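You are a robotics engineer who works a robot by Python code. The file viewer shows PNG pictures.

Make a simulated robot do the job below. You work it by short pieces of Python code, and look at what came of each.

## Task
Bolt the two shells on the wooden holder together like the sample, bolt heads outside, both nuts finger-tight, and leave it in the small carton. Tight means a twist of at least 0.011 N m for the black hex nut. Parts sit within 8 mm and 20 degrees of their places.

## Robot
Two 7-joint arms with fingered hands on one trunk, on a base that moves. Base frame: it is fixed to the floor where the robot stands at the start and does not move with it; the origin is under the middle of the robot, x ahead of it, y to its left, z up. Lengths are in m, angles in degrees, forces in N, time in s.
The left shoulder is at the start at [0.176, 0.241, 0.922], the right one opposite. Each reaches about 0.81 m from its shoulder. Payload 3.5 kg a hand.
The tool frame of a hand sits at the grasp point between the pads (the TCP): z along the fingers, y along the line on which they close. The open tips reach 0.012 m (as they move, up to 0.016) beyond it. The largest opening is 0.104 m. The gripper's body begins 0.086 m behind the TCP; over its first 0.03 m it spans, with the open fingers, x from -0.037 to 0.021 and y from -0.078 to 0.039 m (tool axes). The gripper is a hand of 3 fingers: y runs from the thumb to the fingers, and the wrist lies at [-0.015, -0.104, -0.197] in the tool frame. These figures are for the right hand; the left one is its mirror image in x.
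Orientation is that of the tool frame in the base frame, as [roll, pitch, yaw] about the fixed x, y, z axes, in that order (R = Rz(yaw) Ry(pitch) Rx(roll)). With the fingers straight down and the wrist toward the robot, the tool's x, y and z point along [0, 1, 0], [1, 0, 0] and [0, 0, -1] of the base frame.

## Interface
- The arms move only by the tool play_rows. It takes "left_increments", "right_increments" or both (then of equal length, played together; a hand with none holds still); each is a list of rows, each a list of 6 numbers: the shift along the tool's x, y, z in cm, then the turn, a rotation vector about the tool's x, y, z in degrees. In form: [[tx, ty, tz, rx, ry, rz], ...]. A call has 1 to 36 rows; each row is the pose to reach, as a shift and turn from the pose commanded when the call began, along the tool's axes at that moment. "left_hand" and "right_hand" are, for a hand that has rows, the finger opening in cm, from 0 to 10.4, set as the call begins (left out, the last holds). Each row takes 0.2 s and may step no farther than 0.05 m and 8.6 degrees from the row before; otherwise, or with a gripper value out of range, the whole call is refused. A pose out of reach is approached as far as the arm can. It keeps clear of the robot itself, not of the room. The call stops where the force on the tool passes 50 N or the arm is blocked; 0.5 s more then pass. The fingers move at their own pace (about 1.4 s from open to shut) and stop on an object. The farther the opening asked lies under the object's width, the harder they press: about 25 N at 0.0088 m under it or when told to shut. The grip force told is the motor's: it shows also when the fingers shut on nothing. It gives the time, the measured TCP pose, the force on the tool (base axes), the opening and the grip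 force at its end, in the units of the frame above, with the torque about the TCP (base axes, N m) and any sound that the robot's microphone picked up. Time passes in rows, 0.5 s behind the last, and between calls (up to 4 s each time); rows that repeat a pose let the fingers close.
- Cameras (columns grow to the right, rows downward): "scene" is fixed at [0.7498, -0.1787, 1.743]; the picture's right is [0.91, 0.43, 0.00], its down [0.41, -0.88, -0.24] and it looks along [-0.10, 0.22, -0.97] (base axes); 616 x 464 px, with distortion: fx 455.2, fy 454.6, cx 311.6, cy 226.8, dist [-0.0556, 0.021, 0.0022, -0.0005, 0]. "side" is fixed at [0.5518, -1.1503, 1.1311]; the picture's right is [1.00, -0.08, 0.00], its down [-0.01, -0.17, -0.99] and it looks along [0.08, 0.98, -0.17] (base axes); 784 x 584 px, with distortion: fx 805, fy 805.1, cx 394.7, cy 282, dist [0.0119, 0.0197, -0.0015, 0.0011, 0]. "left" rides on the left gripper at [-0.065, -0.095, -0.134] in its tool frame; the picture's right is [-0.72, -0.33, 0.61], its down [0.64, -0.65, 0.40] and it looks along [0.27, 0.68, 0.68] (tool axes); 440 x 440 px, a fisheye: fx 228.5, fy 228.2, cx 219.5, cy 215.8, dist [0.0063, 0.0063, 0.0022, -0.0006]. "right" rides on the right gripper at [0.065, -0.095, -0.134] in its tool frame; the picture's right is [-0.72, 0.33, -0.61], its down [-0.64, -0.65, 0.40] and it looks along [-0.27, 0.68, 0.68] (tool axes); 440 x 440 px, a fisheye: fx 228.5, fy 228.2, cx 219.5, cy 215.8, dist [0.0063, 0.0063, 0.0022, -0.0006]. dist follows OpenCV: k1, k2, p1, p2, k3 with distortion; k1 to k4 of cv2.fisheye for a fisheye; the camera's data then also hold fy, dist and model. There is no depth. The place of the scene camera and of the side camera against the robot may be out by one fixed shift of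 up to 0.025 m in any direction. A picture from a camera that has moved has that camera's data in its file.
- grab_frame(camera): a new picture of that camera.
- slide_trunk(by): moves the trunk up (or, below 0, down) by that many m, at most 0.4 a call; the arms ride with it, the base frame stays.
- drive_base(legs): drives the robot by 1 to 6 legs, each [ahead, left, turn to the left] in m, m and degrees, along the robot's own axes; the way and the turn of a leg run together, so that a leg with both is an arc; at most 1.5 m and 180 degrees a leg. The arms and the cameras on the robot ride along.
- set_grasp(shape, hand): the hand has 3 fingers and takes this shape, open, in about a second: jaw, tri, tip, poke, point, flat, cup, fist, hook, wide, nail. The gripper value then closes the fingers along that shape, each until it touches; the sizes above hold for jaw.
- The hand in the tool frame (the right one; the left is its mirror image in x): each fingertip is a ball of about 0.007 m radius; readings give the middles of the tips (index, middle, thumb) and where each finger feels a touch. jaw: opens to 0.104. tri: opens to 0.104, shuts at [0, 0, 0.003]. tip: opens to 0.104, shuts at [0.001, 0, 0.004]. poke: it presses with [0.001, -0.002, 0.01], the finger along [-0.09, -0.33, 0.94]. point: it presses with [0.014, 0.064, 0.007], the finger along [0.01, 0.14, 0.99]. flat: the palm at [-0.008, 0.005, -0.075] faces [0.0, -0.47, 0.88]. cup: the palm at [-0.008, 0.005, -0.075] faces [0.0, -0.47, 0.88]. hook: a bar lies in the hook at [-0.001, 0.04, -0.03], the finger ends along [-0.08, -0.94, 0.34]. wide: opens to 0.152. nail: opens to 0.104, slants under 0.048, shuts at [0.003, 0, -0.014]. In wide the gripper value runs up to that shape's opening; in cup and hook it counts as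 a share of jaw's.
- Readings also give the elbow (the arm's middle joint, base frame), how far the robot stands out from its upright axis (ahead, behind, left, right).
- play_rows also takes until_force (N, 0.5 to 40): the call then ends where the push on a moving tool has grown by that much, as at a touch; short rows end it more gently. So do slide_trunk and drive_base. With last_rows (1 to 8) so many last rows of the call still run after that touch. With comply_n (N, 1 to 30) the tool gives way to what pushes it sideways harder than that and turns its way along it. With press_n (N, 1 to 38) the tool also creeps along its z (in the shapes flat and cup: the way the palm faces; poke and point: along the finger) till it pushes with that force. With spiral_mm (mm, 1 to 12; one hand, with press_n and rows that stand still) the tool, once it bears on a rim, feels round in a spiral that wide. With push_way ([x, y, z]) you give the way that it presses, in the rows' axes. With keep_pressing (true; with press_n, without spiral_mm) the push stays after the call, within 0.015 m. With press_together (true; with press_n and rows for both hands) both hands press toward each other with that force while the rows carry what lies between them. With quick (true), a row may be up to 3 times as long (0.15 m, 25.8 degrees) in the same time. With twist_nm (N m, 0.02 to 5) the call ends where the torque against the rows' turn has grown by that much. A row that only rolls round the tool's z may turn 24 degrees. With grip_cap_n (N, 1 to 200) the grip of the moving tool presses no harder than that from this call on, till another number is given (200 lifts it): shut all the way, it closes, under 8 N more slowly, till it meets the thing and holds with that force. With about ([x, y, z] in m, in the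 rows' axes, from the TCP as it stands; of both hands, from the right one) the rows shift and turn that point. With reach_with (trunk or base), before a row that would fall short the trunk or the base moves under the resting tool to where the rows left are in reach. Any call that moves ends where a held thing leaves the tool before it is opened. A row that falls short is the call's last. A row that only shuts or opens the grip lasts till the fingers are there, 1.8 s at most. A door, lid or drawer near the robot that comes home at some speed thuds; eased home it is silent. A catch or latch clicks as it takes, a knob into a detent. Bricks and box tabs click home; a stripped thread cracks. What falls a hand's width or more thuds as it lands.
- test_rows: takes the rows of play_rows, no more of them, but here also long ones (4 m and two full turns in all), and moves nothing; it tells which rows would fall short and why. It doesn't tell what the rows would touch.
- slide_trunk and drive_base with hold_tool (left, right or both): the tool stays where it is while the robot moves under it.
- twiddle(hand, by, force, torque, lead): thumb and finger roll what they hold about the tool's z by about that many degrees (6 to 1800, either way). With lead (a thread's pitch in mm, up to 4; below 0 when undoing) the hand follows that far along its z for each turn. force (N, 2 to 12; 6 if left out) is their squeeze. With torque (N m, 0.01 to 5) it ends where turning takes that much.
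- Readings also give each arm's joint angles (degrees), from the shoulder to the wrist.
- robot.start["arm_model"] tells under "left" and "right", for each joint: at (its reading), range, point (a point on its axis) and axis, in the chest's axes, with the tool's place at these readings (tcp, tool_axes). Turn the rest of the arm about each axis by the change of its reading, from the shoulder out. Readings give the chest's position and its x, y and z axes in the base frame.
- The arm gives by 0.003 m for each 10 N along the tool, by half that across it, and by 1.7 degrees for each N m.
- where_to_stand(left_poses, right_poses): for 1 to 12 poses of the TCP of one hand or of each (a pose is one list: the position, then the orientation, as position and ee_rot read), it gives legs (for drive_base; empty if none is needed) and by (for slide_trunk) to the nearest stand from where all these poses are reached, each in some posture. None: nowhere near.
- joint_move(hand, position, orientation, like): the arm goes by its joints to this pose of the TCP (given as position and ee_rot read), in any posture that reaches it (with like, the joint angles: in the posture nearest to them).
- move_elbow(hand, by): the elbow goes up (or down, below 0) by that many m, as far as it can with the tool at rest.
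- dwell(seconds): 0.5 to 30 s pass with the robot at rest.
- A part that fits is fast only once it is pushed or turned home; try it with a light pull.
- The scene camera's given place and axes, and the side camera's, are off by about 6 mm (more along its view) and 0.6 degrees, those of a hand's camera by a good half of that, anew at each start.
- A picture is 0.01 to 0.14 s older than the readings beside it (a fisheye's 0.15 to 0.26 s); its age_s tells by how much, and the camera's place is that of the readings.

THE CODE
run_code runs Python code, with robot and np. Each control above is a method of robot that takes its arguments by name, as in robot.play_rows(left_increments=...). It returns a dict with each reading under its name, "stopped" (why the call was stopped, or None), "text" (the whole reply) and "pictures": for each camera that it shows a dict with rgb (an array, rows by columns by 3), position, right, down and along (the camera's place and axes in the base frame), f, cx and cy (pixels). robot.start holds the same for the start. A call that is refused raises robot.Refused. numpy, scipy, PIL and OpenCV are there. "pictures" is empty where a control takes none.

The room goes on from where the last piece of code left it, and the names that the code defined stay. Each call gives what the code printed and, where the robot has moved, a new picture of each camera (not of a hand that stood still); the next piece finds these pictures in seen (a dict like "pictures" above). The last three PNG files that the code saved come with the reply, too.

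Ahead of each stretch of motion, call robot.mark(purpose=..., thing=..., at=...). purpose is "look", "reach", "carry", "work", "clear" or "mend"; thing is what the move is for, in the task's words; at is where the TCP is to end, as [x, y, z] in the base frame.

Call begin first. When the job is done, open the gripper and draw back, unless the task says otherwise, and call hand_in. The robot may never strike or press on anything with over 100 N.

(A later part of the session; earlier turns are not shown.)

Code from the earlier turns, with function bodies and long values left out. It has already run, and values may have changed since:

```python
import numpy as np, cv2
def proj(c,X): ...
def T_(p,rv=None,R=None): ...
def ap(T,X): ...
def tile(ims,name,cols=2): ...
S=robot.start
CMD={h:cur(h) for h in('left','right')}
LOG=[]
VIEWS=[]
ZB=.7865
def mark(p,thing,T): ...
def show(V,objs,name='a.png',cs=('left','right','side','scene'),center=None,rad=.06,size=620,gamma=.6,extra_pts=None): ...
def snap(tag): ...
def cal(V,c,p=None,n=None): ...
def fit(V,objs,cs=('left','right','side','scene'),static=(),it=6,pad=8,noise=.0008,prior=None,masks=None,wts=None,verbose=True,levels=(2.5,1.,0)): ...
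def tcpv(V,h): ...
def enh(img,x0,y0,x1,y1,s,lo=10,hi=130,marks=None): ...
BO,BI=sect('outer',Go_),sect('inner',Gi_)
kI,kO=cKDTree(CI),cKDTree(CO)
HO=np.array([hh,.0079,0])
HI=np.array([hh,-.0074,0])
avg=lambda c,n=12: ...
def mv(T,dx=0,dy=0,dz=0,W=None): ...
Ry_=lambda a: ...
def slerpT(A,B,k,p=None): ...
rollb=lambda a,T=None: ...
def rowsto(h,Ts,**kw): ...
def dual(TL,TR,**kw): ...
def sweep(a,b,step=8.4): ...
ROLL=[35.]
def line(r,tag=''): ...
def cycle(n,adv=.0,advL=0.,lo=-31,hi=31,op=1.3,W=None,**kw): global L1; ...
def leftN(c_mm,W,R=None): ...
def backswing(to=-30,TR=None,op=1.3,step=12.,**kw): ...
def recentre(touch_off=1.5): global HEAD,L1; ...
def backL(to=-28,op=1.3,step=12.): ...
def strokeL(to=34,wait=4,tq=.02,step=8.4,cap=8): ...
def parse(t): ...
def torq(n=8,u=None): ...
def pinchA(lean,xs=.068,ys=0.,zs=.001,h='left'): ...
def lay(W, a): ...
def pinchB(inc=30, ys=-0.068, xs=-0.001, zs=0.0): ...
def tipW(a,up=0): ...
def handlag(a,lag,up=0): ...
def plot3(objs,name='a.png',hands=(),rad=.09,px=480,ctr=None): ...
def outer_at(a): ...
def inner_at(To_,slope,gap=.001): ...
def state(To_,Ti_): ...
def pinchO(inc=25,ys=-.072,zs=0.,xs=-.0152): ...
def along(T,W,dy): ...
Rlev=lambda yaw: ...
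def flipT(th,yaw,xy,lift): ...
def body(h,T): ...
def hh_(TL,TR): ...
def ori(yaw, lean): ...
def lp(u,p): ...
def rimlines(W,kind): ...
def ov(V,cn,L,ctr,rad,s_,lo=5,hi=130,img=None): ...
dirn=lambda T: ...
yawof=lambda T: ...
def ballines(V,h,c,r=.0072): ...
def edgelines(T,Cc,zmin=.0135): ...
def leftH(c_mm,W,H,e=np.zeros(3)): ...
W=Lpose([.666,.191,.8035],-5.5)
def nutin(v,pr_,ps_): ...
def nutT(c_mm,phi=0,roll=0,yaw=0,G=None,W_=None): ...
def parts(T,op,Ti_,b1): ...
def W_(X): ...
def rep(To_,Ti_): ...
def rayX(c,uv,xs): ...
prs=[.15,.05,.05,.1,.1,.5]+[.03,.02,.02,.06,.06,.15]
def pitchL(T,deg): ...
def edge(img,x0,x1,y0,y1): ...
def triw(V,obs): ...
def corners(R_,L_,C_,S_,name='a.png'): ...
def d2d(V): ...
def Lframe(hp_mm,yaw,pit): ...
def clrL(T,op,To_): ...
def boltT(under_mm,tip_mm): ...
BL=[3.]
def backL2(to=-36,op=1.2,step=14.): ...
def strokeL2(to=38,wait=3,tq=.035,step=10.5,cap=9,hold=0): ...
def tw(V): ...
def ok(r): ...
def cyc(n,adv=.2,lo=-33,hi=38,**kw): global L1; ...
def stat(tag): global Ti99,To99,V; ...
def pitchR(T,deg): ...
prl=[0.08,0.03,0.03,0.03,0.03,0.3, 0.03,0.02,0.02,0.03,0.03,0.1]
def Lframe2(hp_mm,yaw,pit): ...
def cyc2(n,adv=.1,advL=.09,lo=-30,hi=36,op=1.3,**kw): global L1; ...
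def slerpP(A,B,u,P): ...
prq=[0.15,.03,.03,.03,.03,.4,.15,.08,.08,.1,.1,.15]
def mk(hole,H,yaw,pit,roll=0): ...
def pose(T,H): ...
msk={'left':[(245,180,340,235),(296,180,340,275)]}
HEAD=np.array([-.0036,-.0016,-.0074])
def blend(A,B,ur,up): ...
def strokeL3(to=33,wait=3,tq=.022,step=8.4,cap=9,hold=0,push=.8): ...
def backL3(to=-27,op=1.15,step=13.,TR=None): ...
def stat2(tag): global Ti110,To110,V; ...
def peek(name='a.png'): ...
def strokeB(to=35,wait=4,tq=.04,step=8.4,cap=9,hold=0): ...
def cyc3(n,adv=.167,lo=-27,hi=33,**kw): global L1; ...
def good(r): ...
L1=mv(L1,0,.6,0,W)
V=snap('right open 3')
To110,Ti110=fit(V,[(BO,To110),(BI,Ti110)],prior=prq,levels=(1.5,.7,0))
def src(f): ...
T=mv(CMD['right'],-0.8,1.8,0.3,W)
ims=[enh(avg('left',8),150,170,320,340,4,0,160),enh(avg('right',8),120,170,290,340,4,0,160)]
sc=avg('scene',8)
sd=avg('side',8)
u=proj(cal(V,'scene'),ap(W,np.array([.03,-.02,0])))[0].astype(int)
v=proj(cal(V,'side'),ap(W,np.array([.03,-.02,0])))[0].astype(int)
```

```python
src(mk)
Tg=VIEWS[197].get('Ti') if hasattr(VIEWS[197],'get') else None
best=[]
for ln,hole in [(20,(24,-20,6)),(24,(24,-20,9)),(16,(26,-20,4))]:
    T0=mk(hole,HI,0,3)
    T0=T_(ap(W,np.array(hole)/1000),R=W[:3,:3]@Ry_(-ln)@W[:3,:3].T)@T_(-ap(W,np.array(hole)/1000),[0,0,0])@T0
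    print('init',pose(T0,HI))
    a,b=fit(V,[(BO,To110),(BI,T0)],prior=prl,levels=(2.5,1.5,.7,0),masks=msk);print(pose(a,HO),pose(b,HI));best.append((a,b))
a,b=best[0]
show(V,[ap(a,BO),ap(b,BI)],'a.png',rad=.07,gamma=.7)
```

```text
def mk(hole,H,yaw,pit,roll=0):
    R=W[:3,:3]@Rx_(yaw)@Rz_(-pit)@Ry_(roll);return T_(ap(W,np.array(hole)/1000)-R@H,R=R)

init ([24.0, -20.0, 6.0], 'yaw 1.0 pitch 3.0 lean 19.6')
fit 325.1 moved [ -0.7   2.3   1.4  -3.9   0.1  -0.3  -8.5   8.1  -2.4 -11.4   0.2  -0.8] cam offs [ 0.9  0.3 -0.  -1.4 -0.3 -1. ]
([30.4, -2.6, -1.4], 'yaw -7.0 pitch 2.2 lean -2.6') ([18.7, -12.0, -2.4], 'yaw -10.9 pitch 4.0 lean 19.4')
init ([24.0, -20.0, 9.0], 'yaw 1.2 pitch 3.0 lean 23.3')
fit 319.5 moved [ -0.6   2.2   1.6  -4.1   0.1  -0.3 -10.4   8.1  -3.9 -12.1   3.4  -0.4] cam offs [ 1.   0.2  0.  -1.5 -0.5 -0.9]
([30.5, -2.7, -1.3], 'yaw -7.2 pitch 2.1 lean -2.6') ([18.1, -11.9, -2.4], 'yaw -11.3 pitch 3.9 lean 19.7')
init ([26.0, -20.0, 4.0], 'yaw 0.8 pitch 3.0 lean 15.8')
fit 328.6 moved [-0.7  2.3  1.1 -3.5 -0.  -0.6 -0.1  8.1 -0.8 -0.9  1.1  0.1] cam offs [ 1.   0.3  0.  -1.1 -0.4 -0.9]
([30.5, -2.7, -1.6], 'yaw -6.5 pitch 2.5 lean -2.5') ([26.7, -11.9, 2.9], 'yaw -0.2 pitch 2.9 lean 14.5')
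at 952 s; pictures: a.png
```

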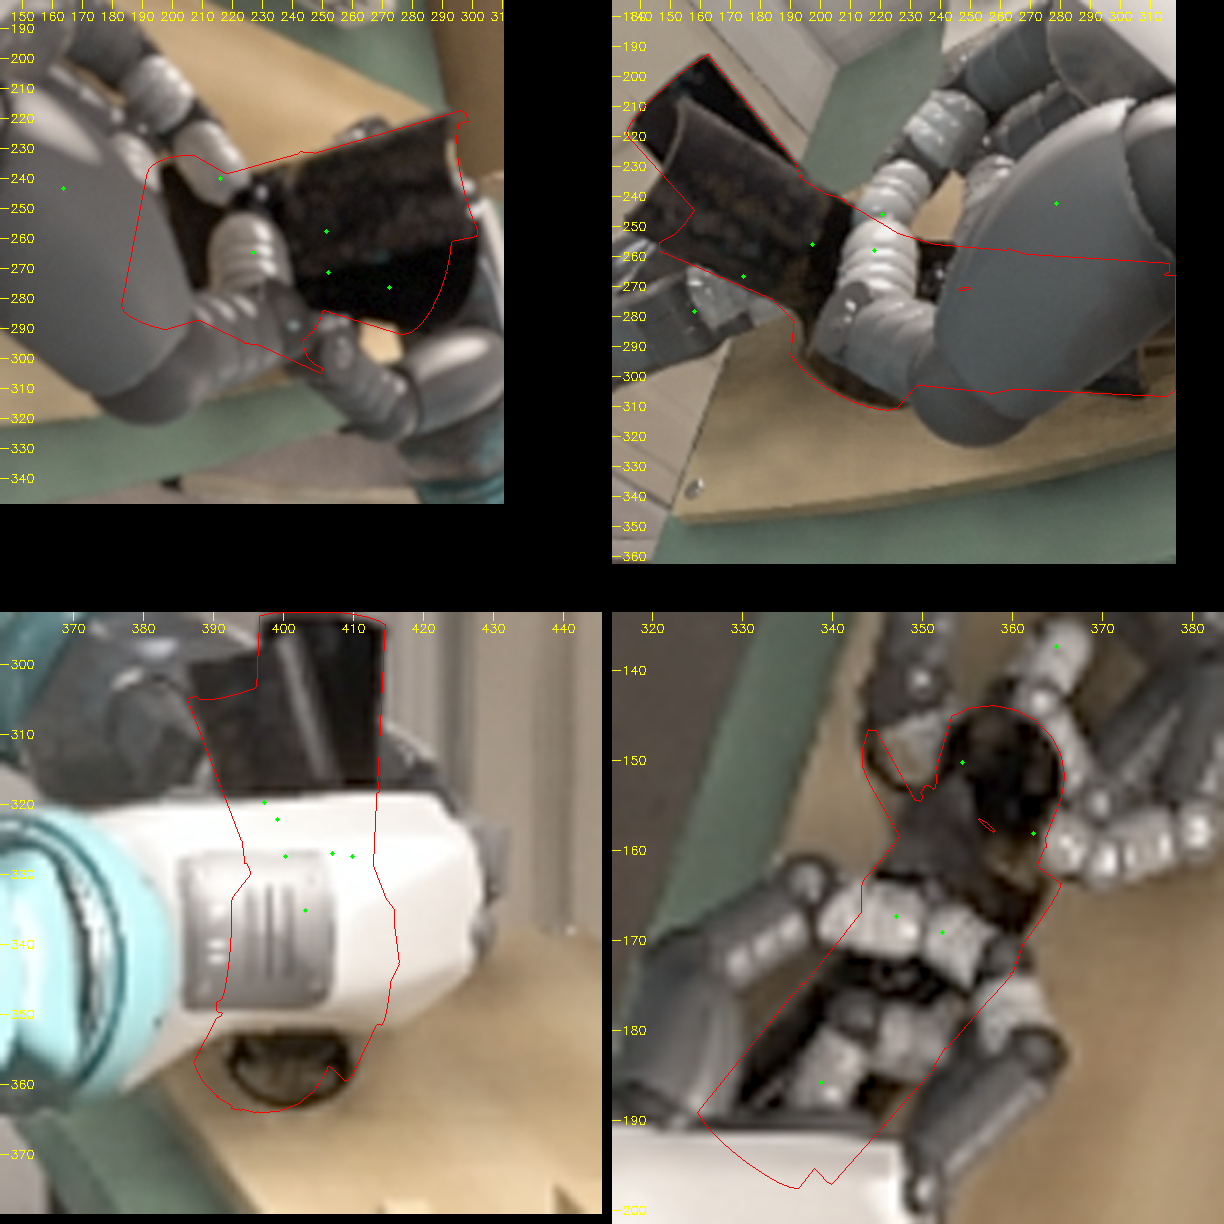

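```python
print(BI.shape,BO.shape,HO,HI,kO,kI)
P=BI.reshape(-1,3);print(P.min(0),P.max(0))
top=P[P[:,0]>P[:,0].max()-.0005];print(np.unique((top*1000).round(1),axis=0))
P=BO.reshape(-1,3);print(P.min(0),P.max(0))
top=P[P[:,0]>P[:,0].max()-.0005];print(np.unique((top*1000).round(1),axis=0))
R_=avg('right',16);L_=avg('left',16);sc=avg('scene',16);sd=avg('side',16)
tile([enh(R_,130,185,230,285,7,0,110),enh(L_,210,205,310,305,7,0,110),enh(sc,335,138,370,173,20,0,140),enh(sd,380,285,420,325,17,0,130)],'c.png',2)
```

```text
(74, 8, 3) (84, 8, 3) [0.0287 0.0079 0.    ] [ 0.0287 -0.0074  0.    ] <scipy.spatial._ckdtree.cKDTree object at 0x7fa88b7f65e0> <scipy.spatial._ckdtree.cKDTree object at 0x7fa88b7f6650>
[ 0.00352734 -0.0818     -0.01518959] [ 0.0818     -0.00352734  0.01518959]
[[ 81.8 -15.8  -0.2]
 [ 81.8 -15.8   0.2]
 [ 81.8 -15.   -4.8]
 [ 81.8 -15.    4.8]
 [ 81.8 -14.9  -5.1]
 [ 81.8 -14.9   5.1]
 [ 81.8 -13.8  -0.2]
 [ 81.8 -13.8   0.2]
 [ 81.8 -13.2  -4.2]
 [ 81.8 -13.2   4.2]
 [ 81.8 -13.1  -4.5]
 [ 81.8 -13.1   4.5]
 [ 81.8 -12.8  -9.3]
 [ 81.8 -12.8   9.3]
 [ 81.8 -12.6  -9.5]
 [ 81.8 -12.6   9.5]
 [ 81.8 -11.2  -8.1]
 [ 81.8 -11.2   8.1]
 [ 81.8 -11.   -8.3]
 [ 81.8 -11.    8.3]
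 [ 81.8  -9.2 -12.8]
 [ 81.8  -9.2  12.8]
 [ 81.8  -9.  -13. ]
 [ 81.8  -9.   13. ]
 [ 81.8  -8.1 -11.2]
 [ 81.8  -8.1  11.2]
 [ 81.8  -7.8 -11.4]
 [ 81.8  -7.8  11.4]
 [ 81.8  -4.8 -15.1]
 [ 81.8  -4.8  15.1]
 [ 81.8  -3.9 -13.3]
 [ 81.8  -3.9  13.3]]
[-0.01619052 -0.0813     -0.02      ] [0.0813     0.01619052 0.02      ]
[[ 81.3   4.5 -13.5]
 [ 81.3   4.5  13.5]
 [ 81.3   5.4 -15.3]
 [ 81.3   5.4  15.3]
 [ 81.3   8.4 -11.5]
 [ 81.3   8.4  11.5]
 [ 81.3   8.6 -11.3]
 [ 81.3   8.6  11.3]
 [ 81.3   9.6 -13.1]
 [ 81.3   9.6  13.1]
 [ 81.3   9.8 -12.9]
 [ 81.3   9.8  12.9]
 [ 81.3  11.5  -8.4]
 [ 81.3  11.5   8.4]
 [ 81.3  11.7  -8.1]
 [ 81.3  11.7   8.1]
 [ 81.3  13.1  -9.5]
 [ 81.3  13.1   9.5]
 [ 81.3  13.3  -9.3]
 [ 81.3  13.3   9.3]
 [ 81.3  13.5  -4.5]
 [ 81.3  13.5   4.5]
 [ 81.3  13.6  -4.2]
 [ 81.3  13.6   4.2]
 [ 81.3  14.2  -0.2]
 [ 81.3  14.2   0.2]
 [ 81.3  15.4  -5.1]
 [ 81.3  15.4   5.1]
 [ 81.3  15.5  -4.8]
 [ 81.3  15.5   4.8]
 [ 81.3  16.2  -0.2]
 [ 81.3  16.2   0.2]]
at 952 s; pictures: c.png
```

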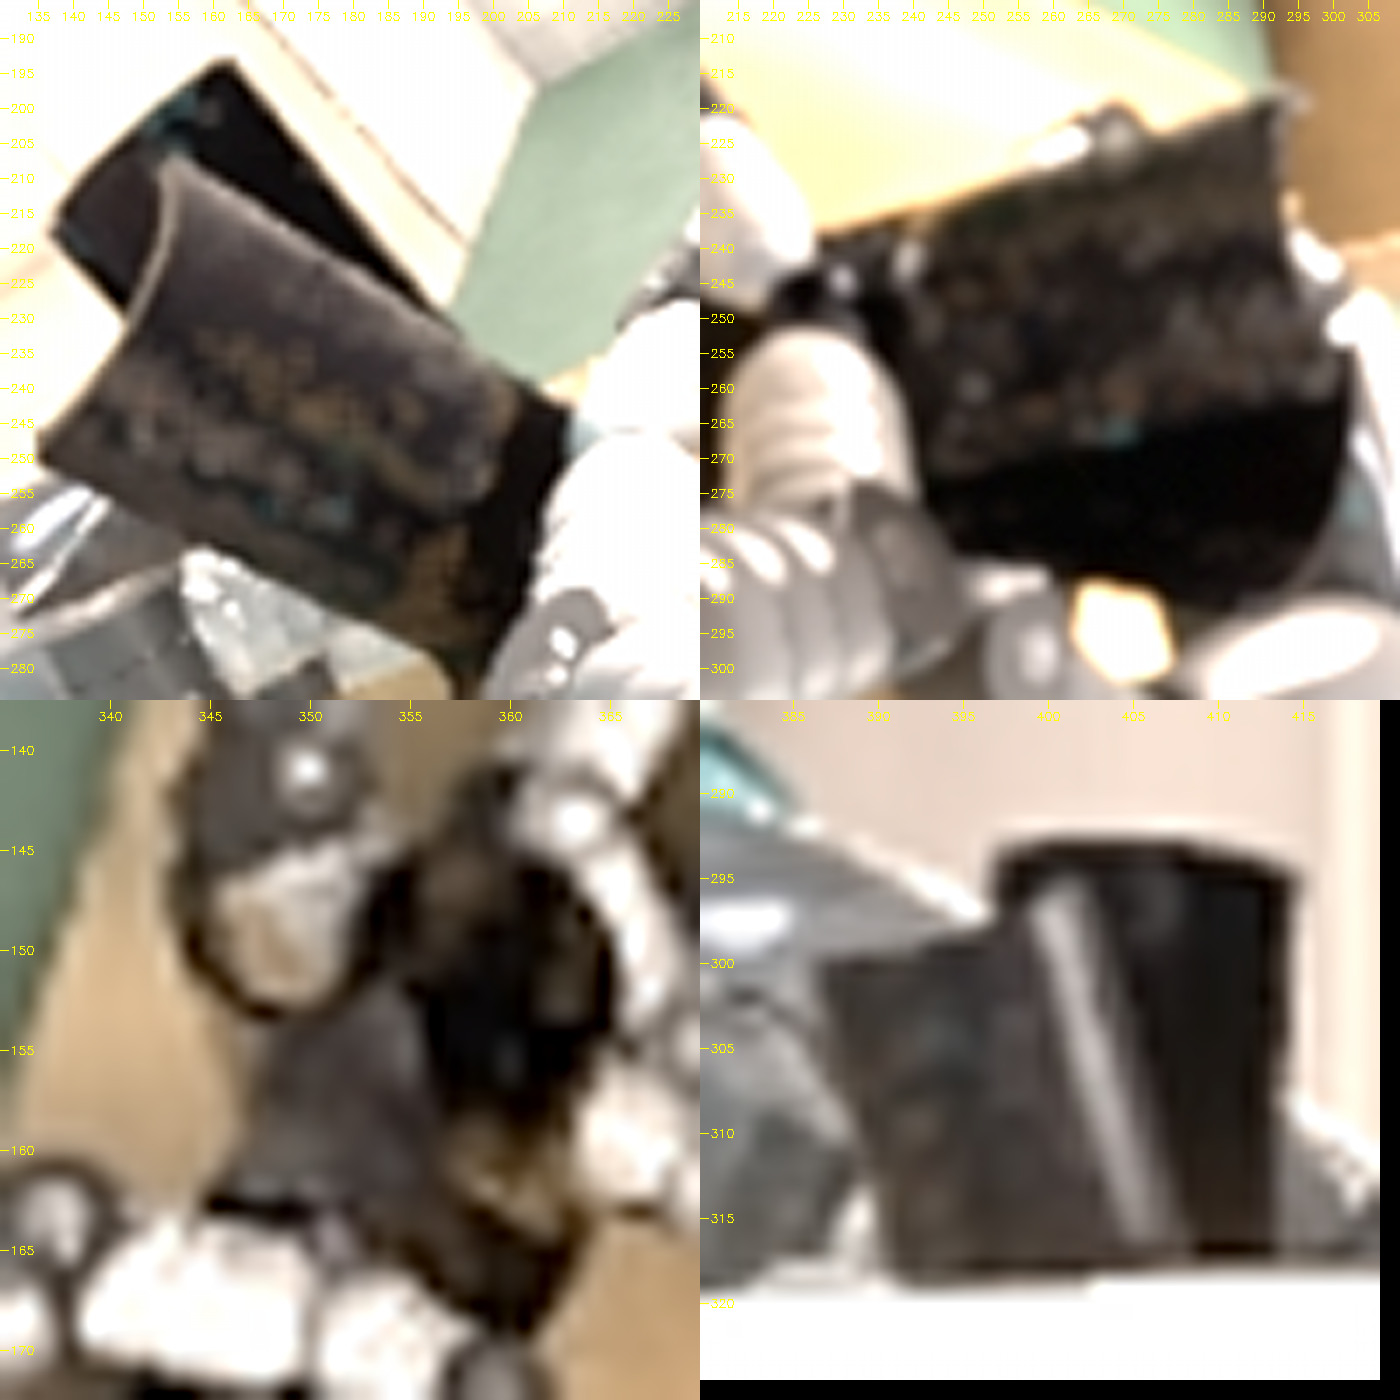

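```python
print('inner A',triw(V,[('right',(135.3,248)),('side',(386.5,299.7)),('scene',(343.7,146))]))
print('inner A +left',triw(V,[('right',(135.3,248)),('side',(386.5,299.7)),('left',(288,292))]))
print('inner B',triw(V,[('right',(154,206.5)),('side',(401.5,295.2)),('scene',(354.5,146.5))]))
print('outer A',triw(V,[('right',(136.5,217.5)),('side',(397,294)),('left',(302,261))]))
print('outer B',triw(V,[('right',(163,193)),('side',(414.5,294.3)),('left',(294,218))]))
for nm,T in(('O',To110),('Ofit',best[0][0])):
    print(nm,W_(ap(T,np.array([.0813,.0049,.0144]))),W_(ap(T,np.array([.0813,.0049,-.0144]))))
for k in range(3):
    T=best[k][1];print('I',k,W_(ap(T,np.array([.0818,-.0044,.0142]))),W_(ap(T,np.array([.0818,-.0044,-.0142]))))
print(np.array(S['right_fingertips']),W_(ap(tcpv(V,'right'),np.array(S['right_fingertips']))),S.get('right_touch'))
print(W_(ap(tcpv(V,'left'),np.array(S['left_fingertips']))))
print(prl,prq,prs)
```

```text
inner A (array([ 73.8, -12.2,  29. ]), array([ 1.1, -0.4, -0.5, -0.2, -0.1, -0.7]))
inner A +left (array([73.1, -8.9, 29.1]), array([ 0.1,  0.7, -0.4, -0.1,  0.4, -0.9]))
inner B (array([ 82.3, -10.4,   3.4]), array([-4.5,  3.1, -0.2, -1.4,  1.9,  5.7]))
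outer A (array([83.5, -7.7, 11.4]), array([ 1. ,  0.9, -0.5, -0.9,  0.3, -0.6]))
outer B (array([ 81.1,  -7.6, -18.9]), array([-0.3,  0.7,  0.3,  0.9,  1.1, -0.5]))
O [84.  -8.7 10.9] [ 82.7  -9.9 -17.8]
Ofit [83.6 -5.8 10.8] [ 82.1  -9.3 -17.8]
I 0 [64.4 -9.5 28.1] [ 73.4 -15.9   2. ]
I 1 [63.7 -9.3 28.3] [ 72.8 -16.    2.2]
I 2 [ 74.5 -11.4  30.1] [ 81.7 -11.9   2.6]
[[ 0.0045  0.004  -0.0138]
 [-0.0077 -0.0023 -0.0577]
 [ 0.0038 -0.0072 -0.0157]] [[ 30.  -31.8  -4.8]
 [ 26.4 -77.2   1.3]
 [ 29.7 -33.8   6.4]] [[0.0049, 0.0021, -0.0095], None, [0.0028, -0.0083, -0.0069]]
[[ 22.2   4.9 -11.8]
 [ 21.7  50.1   7. ]
 [ 35.4   6.5   9.7]]
[0.08, 0.03, 0.03, 0.03, 0.03, 0.3, 0.03, 0.02, 0.02, 0.03, 0.03, 0.1] [0.15, 0.03, 0.03, 0.03, 0.03, 0.4, 0.15, 0.08, 0.08, 0.1, 0.1, 0.15] [0.15, 0.05, 0.05, 0.1, 0.1, 0.5, 0.03, 0.02, 0.02, 0.06, 0.06, 0.15]
at 952 s; pictures: none, as the robot has not moved
```

```python
T=mv(CMD['right'],0,-2,1.5,W)
mark('mend','nut',T)
r=rowsto('right',[slerpT(CMD['right'],T,u) for u in(.4,.8,1)],right_hand=1.7)
V=snap('r3')
R_=avg('right',16);L_=avg('left',16);sc=avg('scene',16);sd=avg('side',16)
tile([enh(R_,185,225,245,285,11,0,110),enh(L_,205,225,255,275,13,0,90),enh(sc,335,143,370,178,19,0,140),enh(sd,380,285,420,325,16,0,130)],'c.png',2)
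```

```text
t 953.2
  + left_touch : [None, None, [-0.0085, -0.0151, -0.0084]]
  + right_touch : [None, [-0.0171, 0.0017, -0.0288], None]
  + right joints allow a turn about the tool's z of : [190.0, -110.0]
r3 201 left cam-cmd [-0.2  1.5 -1.6] read-cmd [-1.   0.7  0.4] rot [-0.  -0.2 -0.1]
r3 201 right cam-cmd [-0.4 -0.9  0.2] read-cmd [ 1.5 -0.8 -0. ] rot [0.1 0.2 0.1]
at 953 s; pictures: scene, right, side, c.png
```

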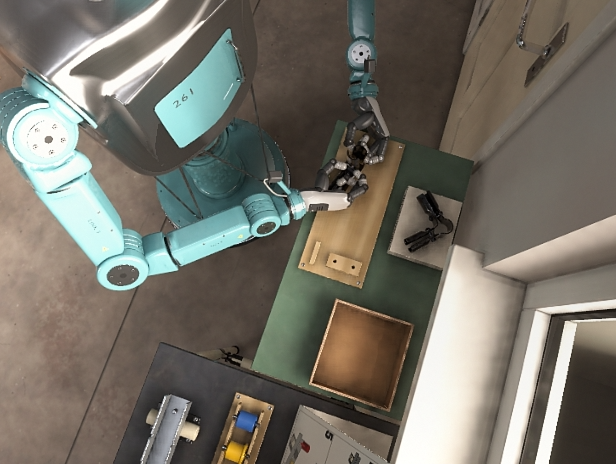

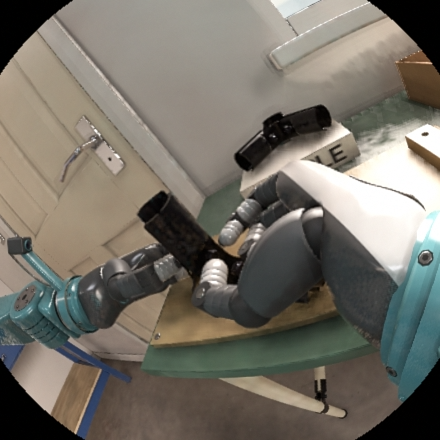

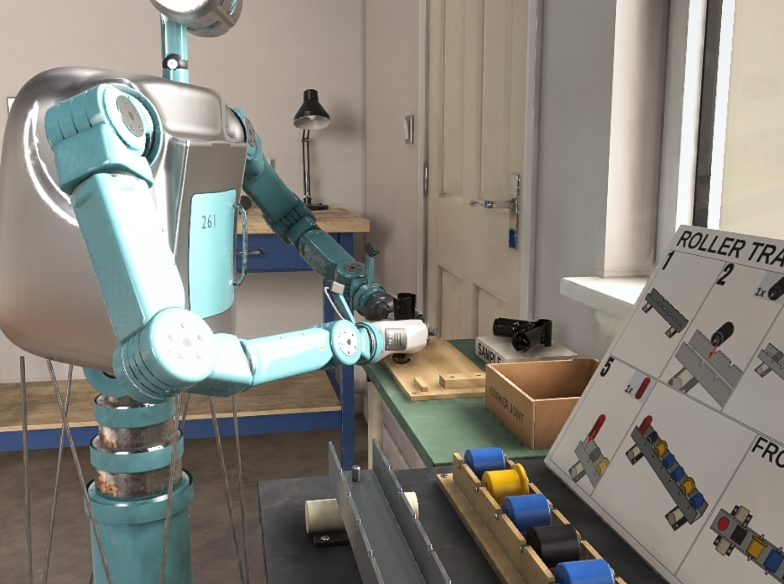

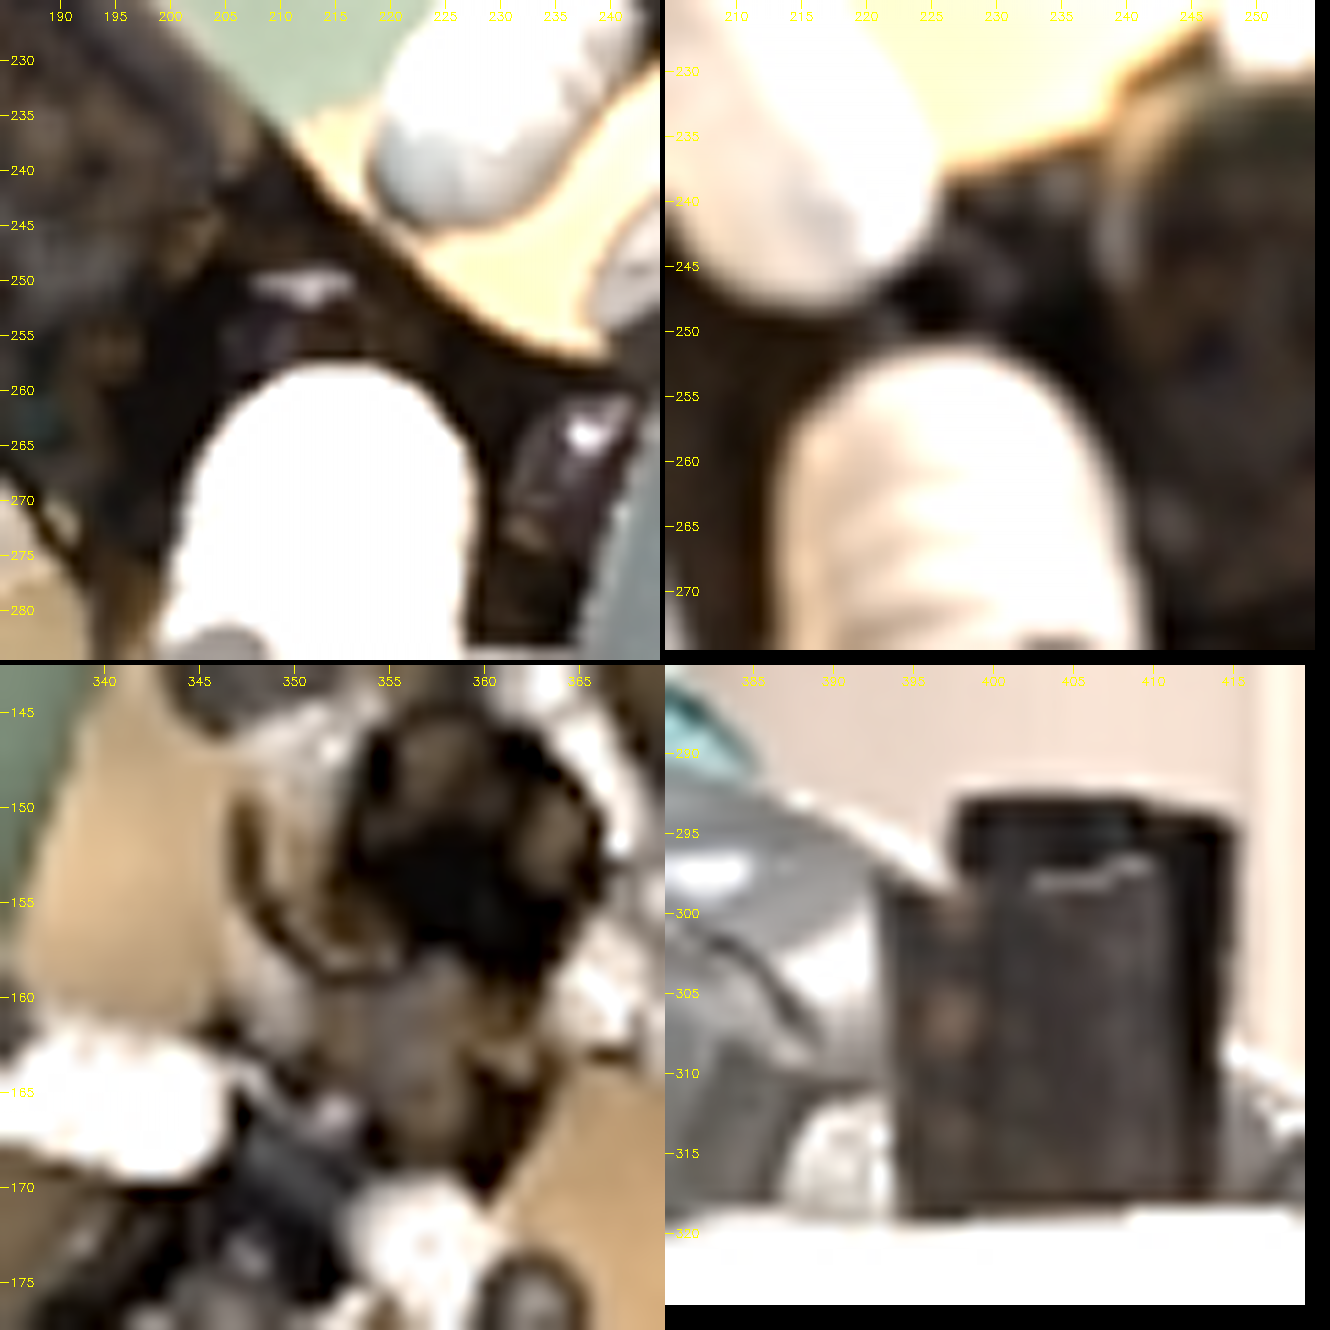

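```python
To110=best[2][0];Ti110=mk((26.5,-19,3),HI,0,4)
To110,Ti110=fit(V,[(BO,To110),(BI,Ti110)],prior=prq,levels=(1.5,.7,0),masks=msk);print(pose(To110,HO),pose(Ti110,HI));rep(To110,Ti110)
print('nut hl',triw(V,[('right',(212.3,250.5)),('scene',(352.2,166.3))]))
print('inner A',triw(V,[('side',(392.8,297.5)),('scene',(347,149.5))]))
peek()
show(V,[ap(To110,BO),ap(Ti110,BI)],'b.png',rad=.07,gamma=.7)
```

```text
fit 155.9 moved [ 0.1  0.1  1.2  2.   3.1 -0.2 -0.3  0.4 -2.3 -2.3 -3.5  0.4] cam offs [ 0.3  0.2 -0.  -0.4 -0.2 -0.8]
([30.7, -2.5, -0.7], 'yaw -4.2 pitch 3.0 lean -6.0') ([26.1, -18.5, 0.3], 'yaw -2.7 pitch 3.4 lean 4.0')
nut [ 24.4 -28.4   2.2] cmd [ 25.  -27.2   1.6] read [ 25.  -27.8   0. ] head [29.8 -0.8 -0.4] outer hole [30.7 -2.5 -0.7] inner hole [ 26.1 -18.5   0.3]
nut hl (array([ 29. , -25.3,  -2.5]), array([-0.1,  0. ,  0. ,  0.1]))
inner A (array([ 78.4, -17.9,  18.1]), array([-0.3, -0. ,  0.2,  0.1]))
at 953 s; pictures: a.png, b.png
```

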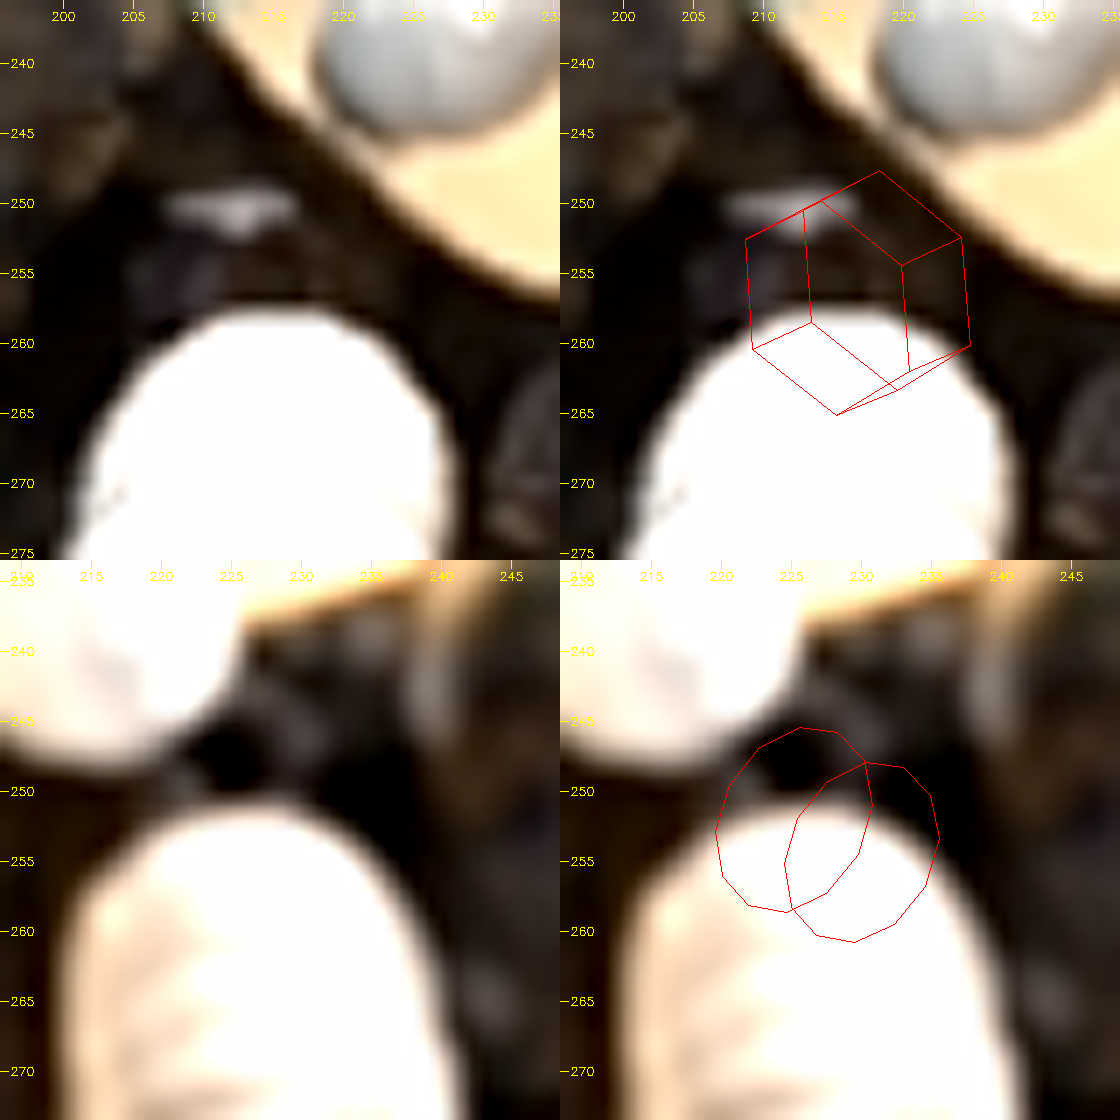

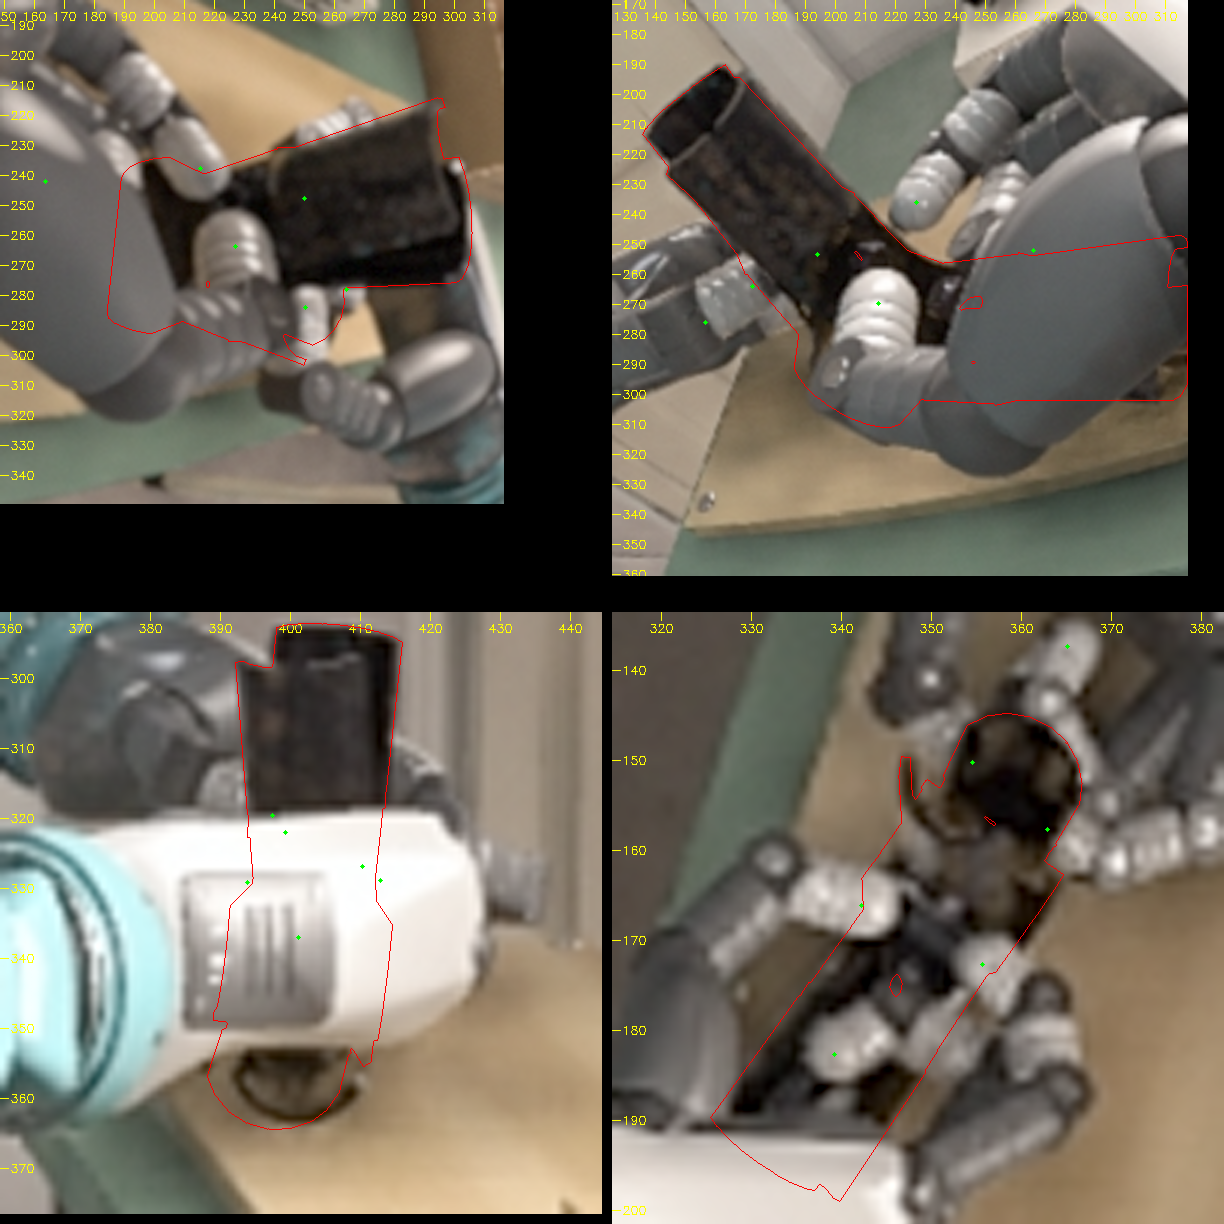

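```python
print(W_(ap(CMD['left'],HEAD)),W_(ap(L1,HEAD)))
L1=mv(L1,1.2,0,0,W)
TL=mv(rollb(ROLL[0]),BL[0],0,0,W);TR=mv(CMD['right'],0.3,2.6,-1.3,W)
mark('work','nut',TR)
r=dual([slerpT(CMD['left'],TL,u) for u in(.5,1)],[slerpT(CMD['right'],TR,u) for u in(.5,1)],right_hand=1.2)
r=strokeB()
stat2('r4');peek()
```

```text
[31.4 -2.6 -0.4] [30.2 -2.6 -0.4]
fwdB 35 958.0 FL [0.5, 2.0, -0.8] FR [-1.8, 0.3, 0.2] g 3.9 9.0 L [[-7, 3, -13], None, [-8, -5, -13]] R [[5, 3, -7], None, [5, -7, -8]]
    openings 0.0028 0.004 turn 1581
r4 202 left cam-cmd [-1.4  0.4 -0.7] read-cmd [-0.7  0.5 -0.5] rot [-0.3 -0.4  0. ]
r4 202 right cam-cmd [ 0.9 -1.3  0.5] read-cmd [-1.3 -0.5  0.7] rot [0.  0.2 0.1]
left touch mid in W [34.2  3.   3.2]
right touch mid in W [ 29.7 -25.2   0.1]
touch distance [ 4.5 -0.3 28.4]
fit 484.1 moved [  3.3  -1.7  -3.7   3.9 -16.3  -1.3   0.7   2.4   1.3  -2.2 -11.7  -2.3] cam offs [ 1.1  0.5  0.3 -0.4  0.1 -0.8]
([33.6, -4.8, 2.5], 'yaw 0.4 pitch 3.8 lean 12.6') ([27.5, -16.4, 2.2], 'yaw -4.7 pitch 5.0 lean 17.3')
nut [ 25.  -25.8  -0.3] cmd [ 25.3 -24.6   0.3] read [ 26.  -25.2   1.6] head [31.  -1.7  0.1] outer hole [33.6 -4.8  2.5] inner hole [ 27.5 -16.4   2.2]
at 958 s; pictures: scene, right, left, side, a.png
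```

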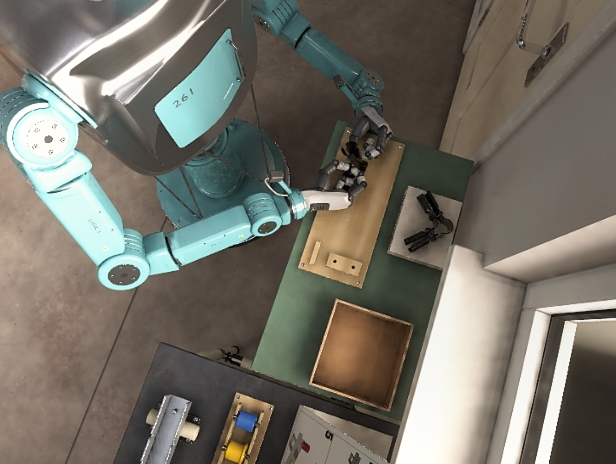

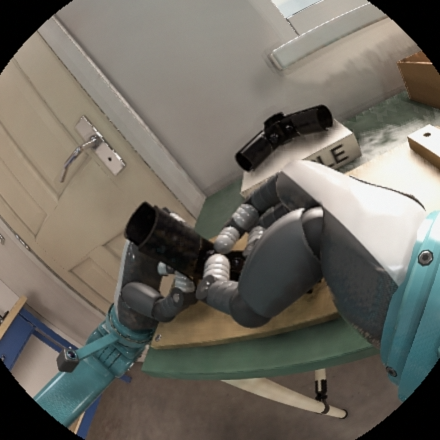

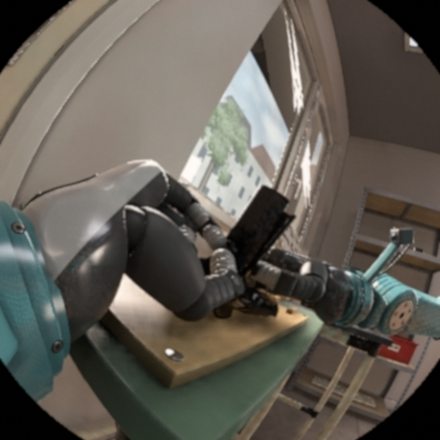

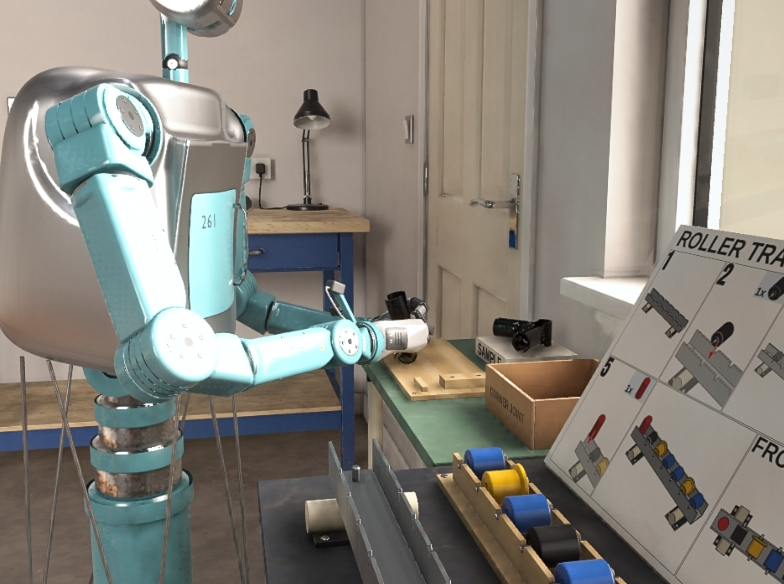

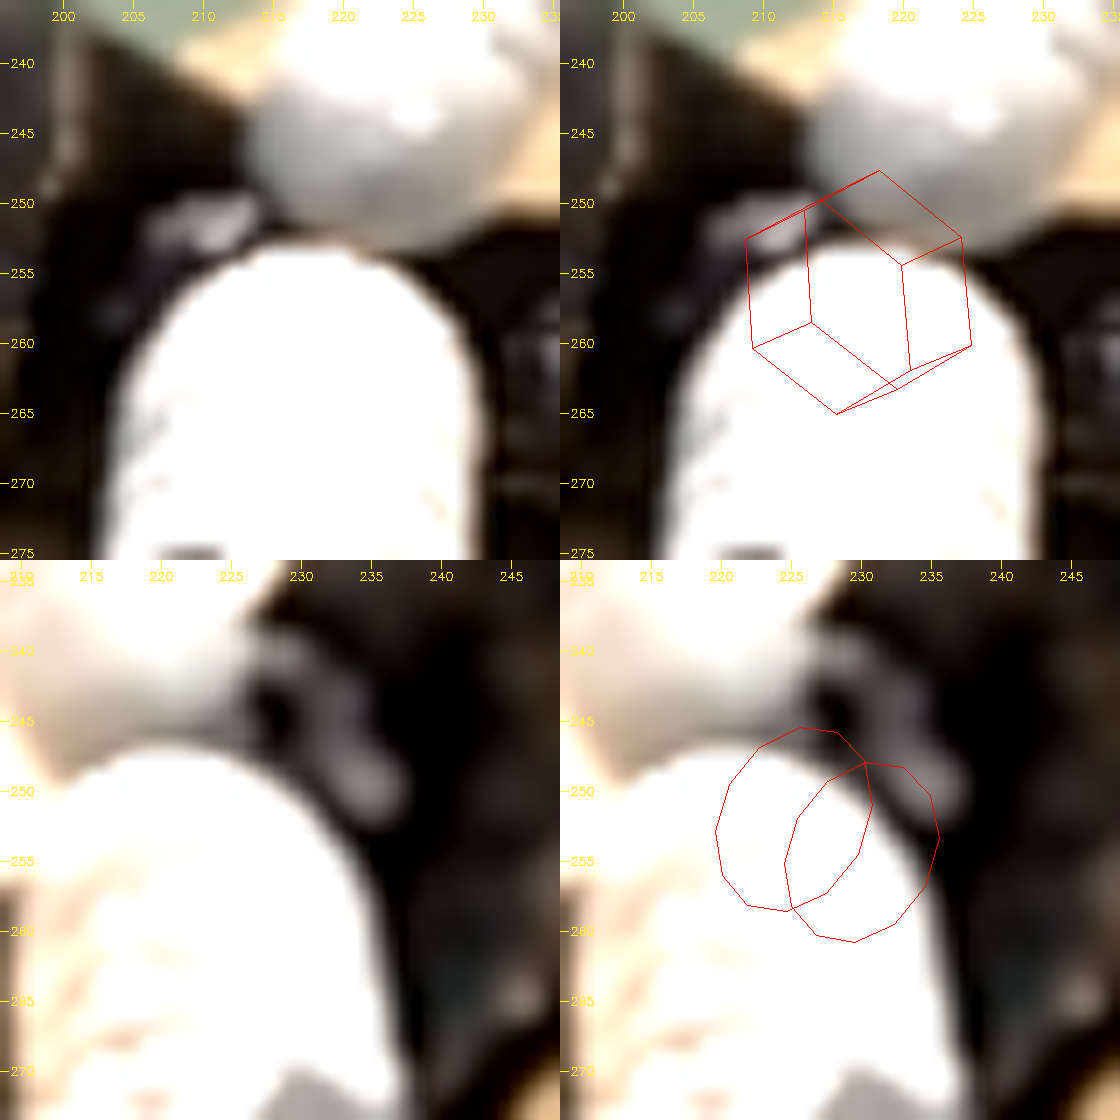

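```python
def mk2(hole,H,yaw,pit,ln):
    T0=mk(hole,H,yaw,pit);c=ap(W,np.array(hole)/1000)
    return T_(c,R=W[:3,:3]@Ry_(-ln)@W[:3,:3].T)@T_(-c,[0,0,0])@T0
pr0=[.03,.03,.03,.03,.03,.1]*2
a,b=fit(V,[(BO,mk2((33,-3,3),HO,-2,2,18)),(BI,mk2((28,-19,1),HI,-2,4,18))],prior=pr0,levels=(2.5,1.5,.7,0));print(pose(a,HO),pose(b,HI))
for nm,T,B in(('outer',a,BO),('inner',b,BI)):
    P=W_(ap(T,B.reshape(-1,3)));k=P[:,0].argmin();print(nm,'lowest',P[k],'floor at',W_(np.array([.666,.191,ZB]))[0])
show(V,[ap(a,BO),ap(b,BI)],'b.png',rad=.07,gamma=.7)
print(LOG[-1])
```

```text
fit 465.6 moved [ 0.1 -1.3  0.5  0.9  4.7 -1.7 -0.4  2.5  2.8 -4.   0.7 -1. ] cam offs [ 0.8  0.5  0.3 -0.3  0.  -0.7]
([33.8, -5.0, 2.6], 'yaw 0.2 pitch 4.1 lean 12.6') ([27.7, -16.7, 2.3], 'yaw -4.7 pitch 5.2 lean 17.1')
outer lowest [-16.7 -90.7  -2.9] floor at -17.0
inner lowest [ -8.7 -86.5  13.6] floor at -17.0
t: 958.0
left_position: [0.6683, 0.1814, 0.8321]
left_ee_rot: [92.2, 54.9, -1.9]
left_ft_force: [0.5, 2.0, -0.8]
left_ft_torque: [-0.02, 0.0, -0.01]
left_opening: 0.0028
left_grip_force: 3.9
left_shape: nail
left_fingertips: [[-0.0041, 0.0071, -0.0141], [0.009, -0.003, -0.0577], [-0.0021, -0.0109, -0.0163]]
left_touch: [[-0.0071, 0.0027, -0.0126], -, [-0.008, -0.0052, -0.0131]]
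left_joint angles: [0.9, 10.4, -0.1, 87.2, 131.7, -59.1, -57.7]
left_elbow: [0.343, 0.4295, 0.8511]
right_position: [0.6641, 0.1729, 0.8269]
right_ee_rot: [-179.9, -79.1, 84.4]
right_ft_force: [-1.8, 0.3, 0.2]
right_ft_torque: [0.03, -0.02, 0.0]
right_opening: 0.004
right_grip_force: 9.0
right_shape: nail
right_fingertips: [[0.0046, 0.0067, -0.0141], [-0.0083, -0.0034, -0.0577], [0.0029, -0.012, -0.0151]]
right_touch: [[0.0053, 0.0026, -0.0069], -, [0.0051, -0.0071, -0.0081]]
right_joint angles: [32.5, 23.4, -64.1, 97.9, 13.8, -6.3, 100.0]
right_elbow: [0.3482, -0.2145, 0.8868]
left joints allow a turn about the tool's z of: [120.0, -60.0]
right joints allow a turn about the tool's z of: [190.0, -110.0]
trunk travel left (down, up): [-0.245, 0.509]
robot x, y, heading: [0.2153, 0.16, -11.8]
stands out: [0.489, 0.24, 0.362, 0.407]
chest position: [0.2831, 0.1454, 1.1513]
chest axes: [[0.9633, -0.2026, -0.1759], [0.2059, 0.9786, 0.0], [0.1722, -0.0362, 0.9844]]
at 958 s; pictures: b.png
```

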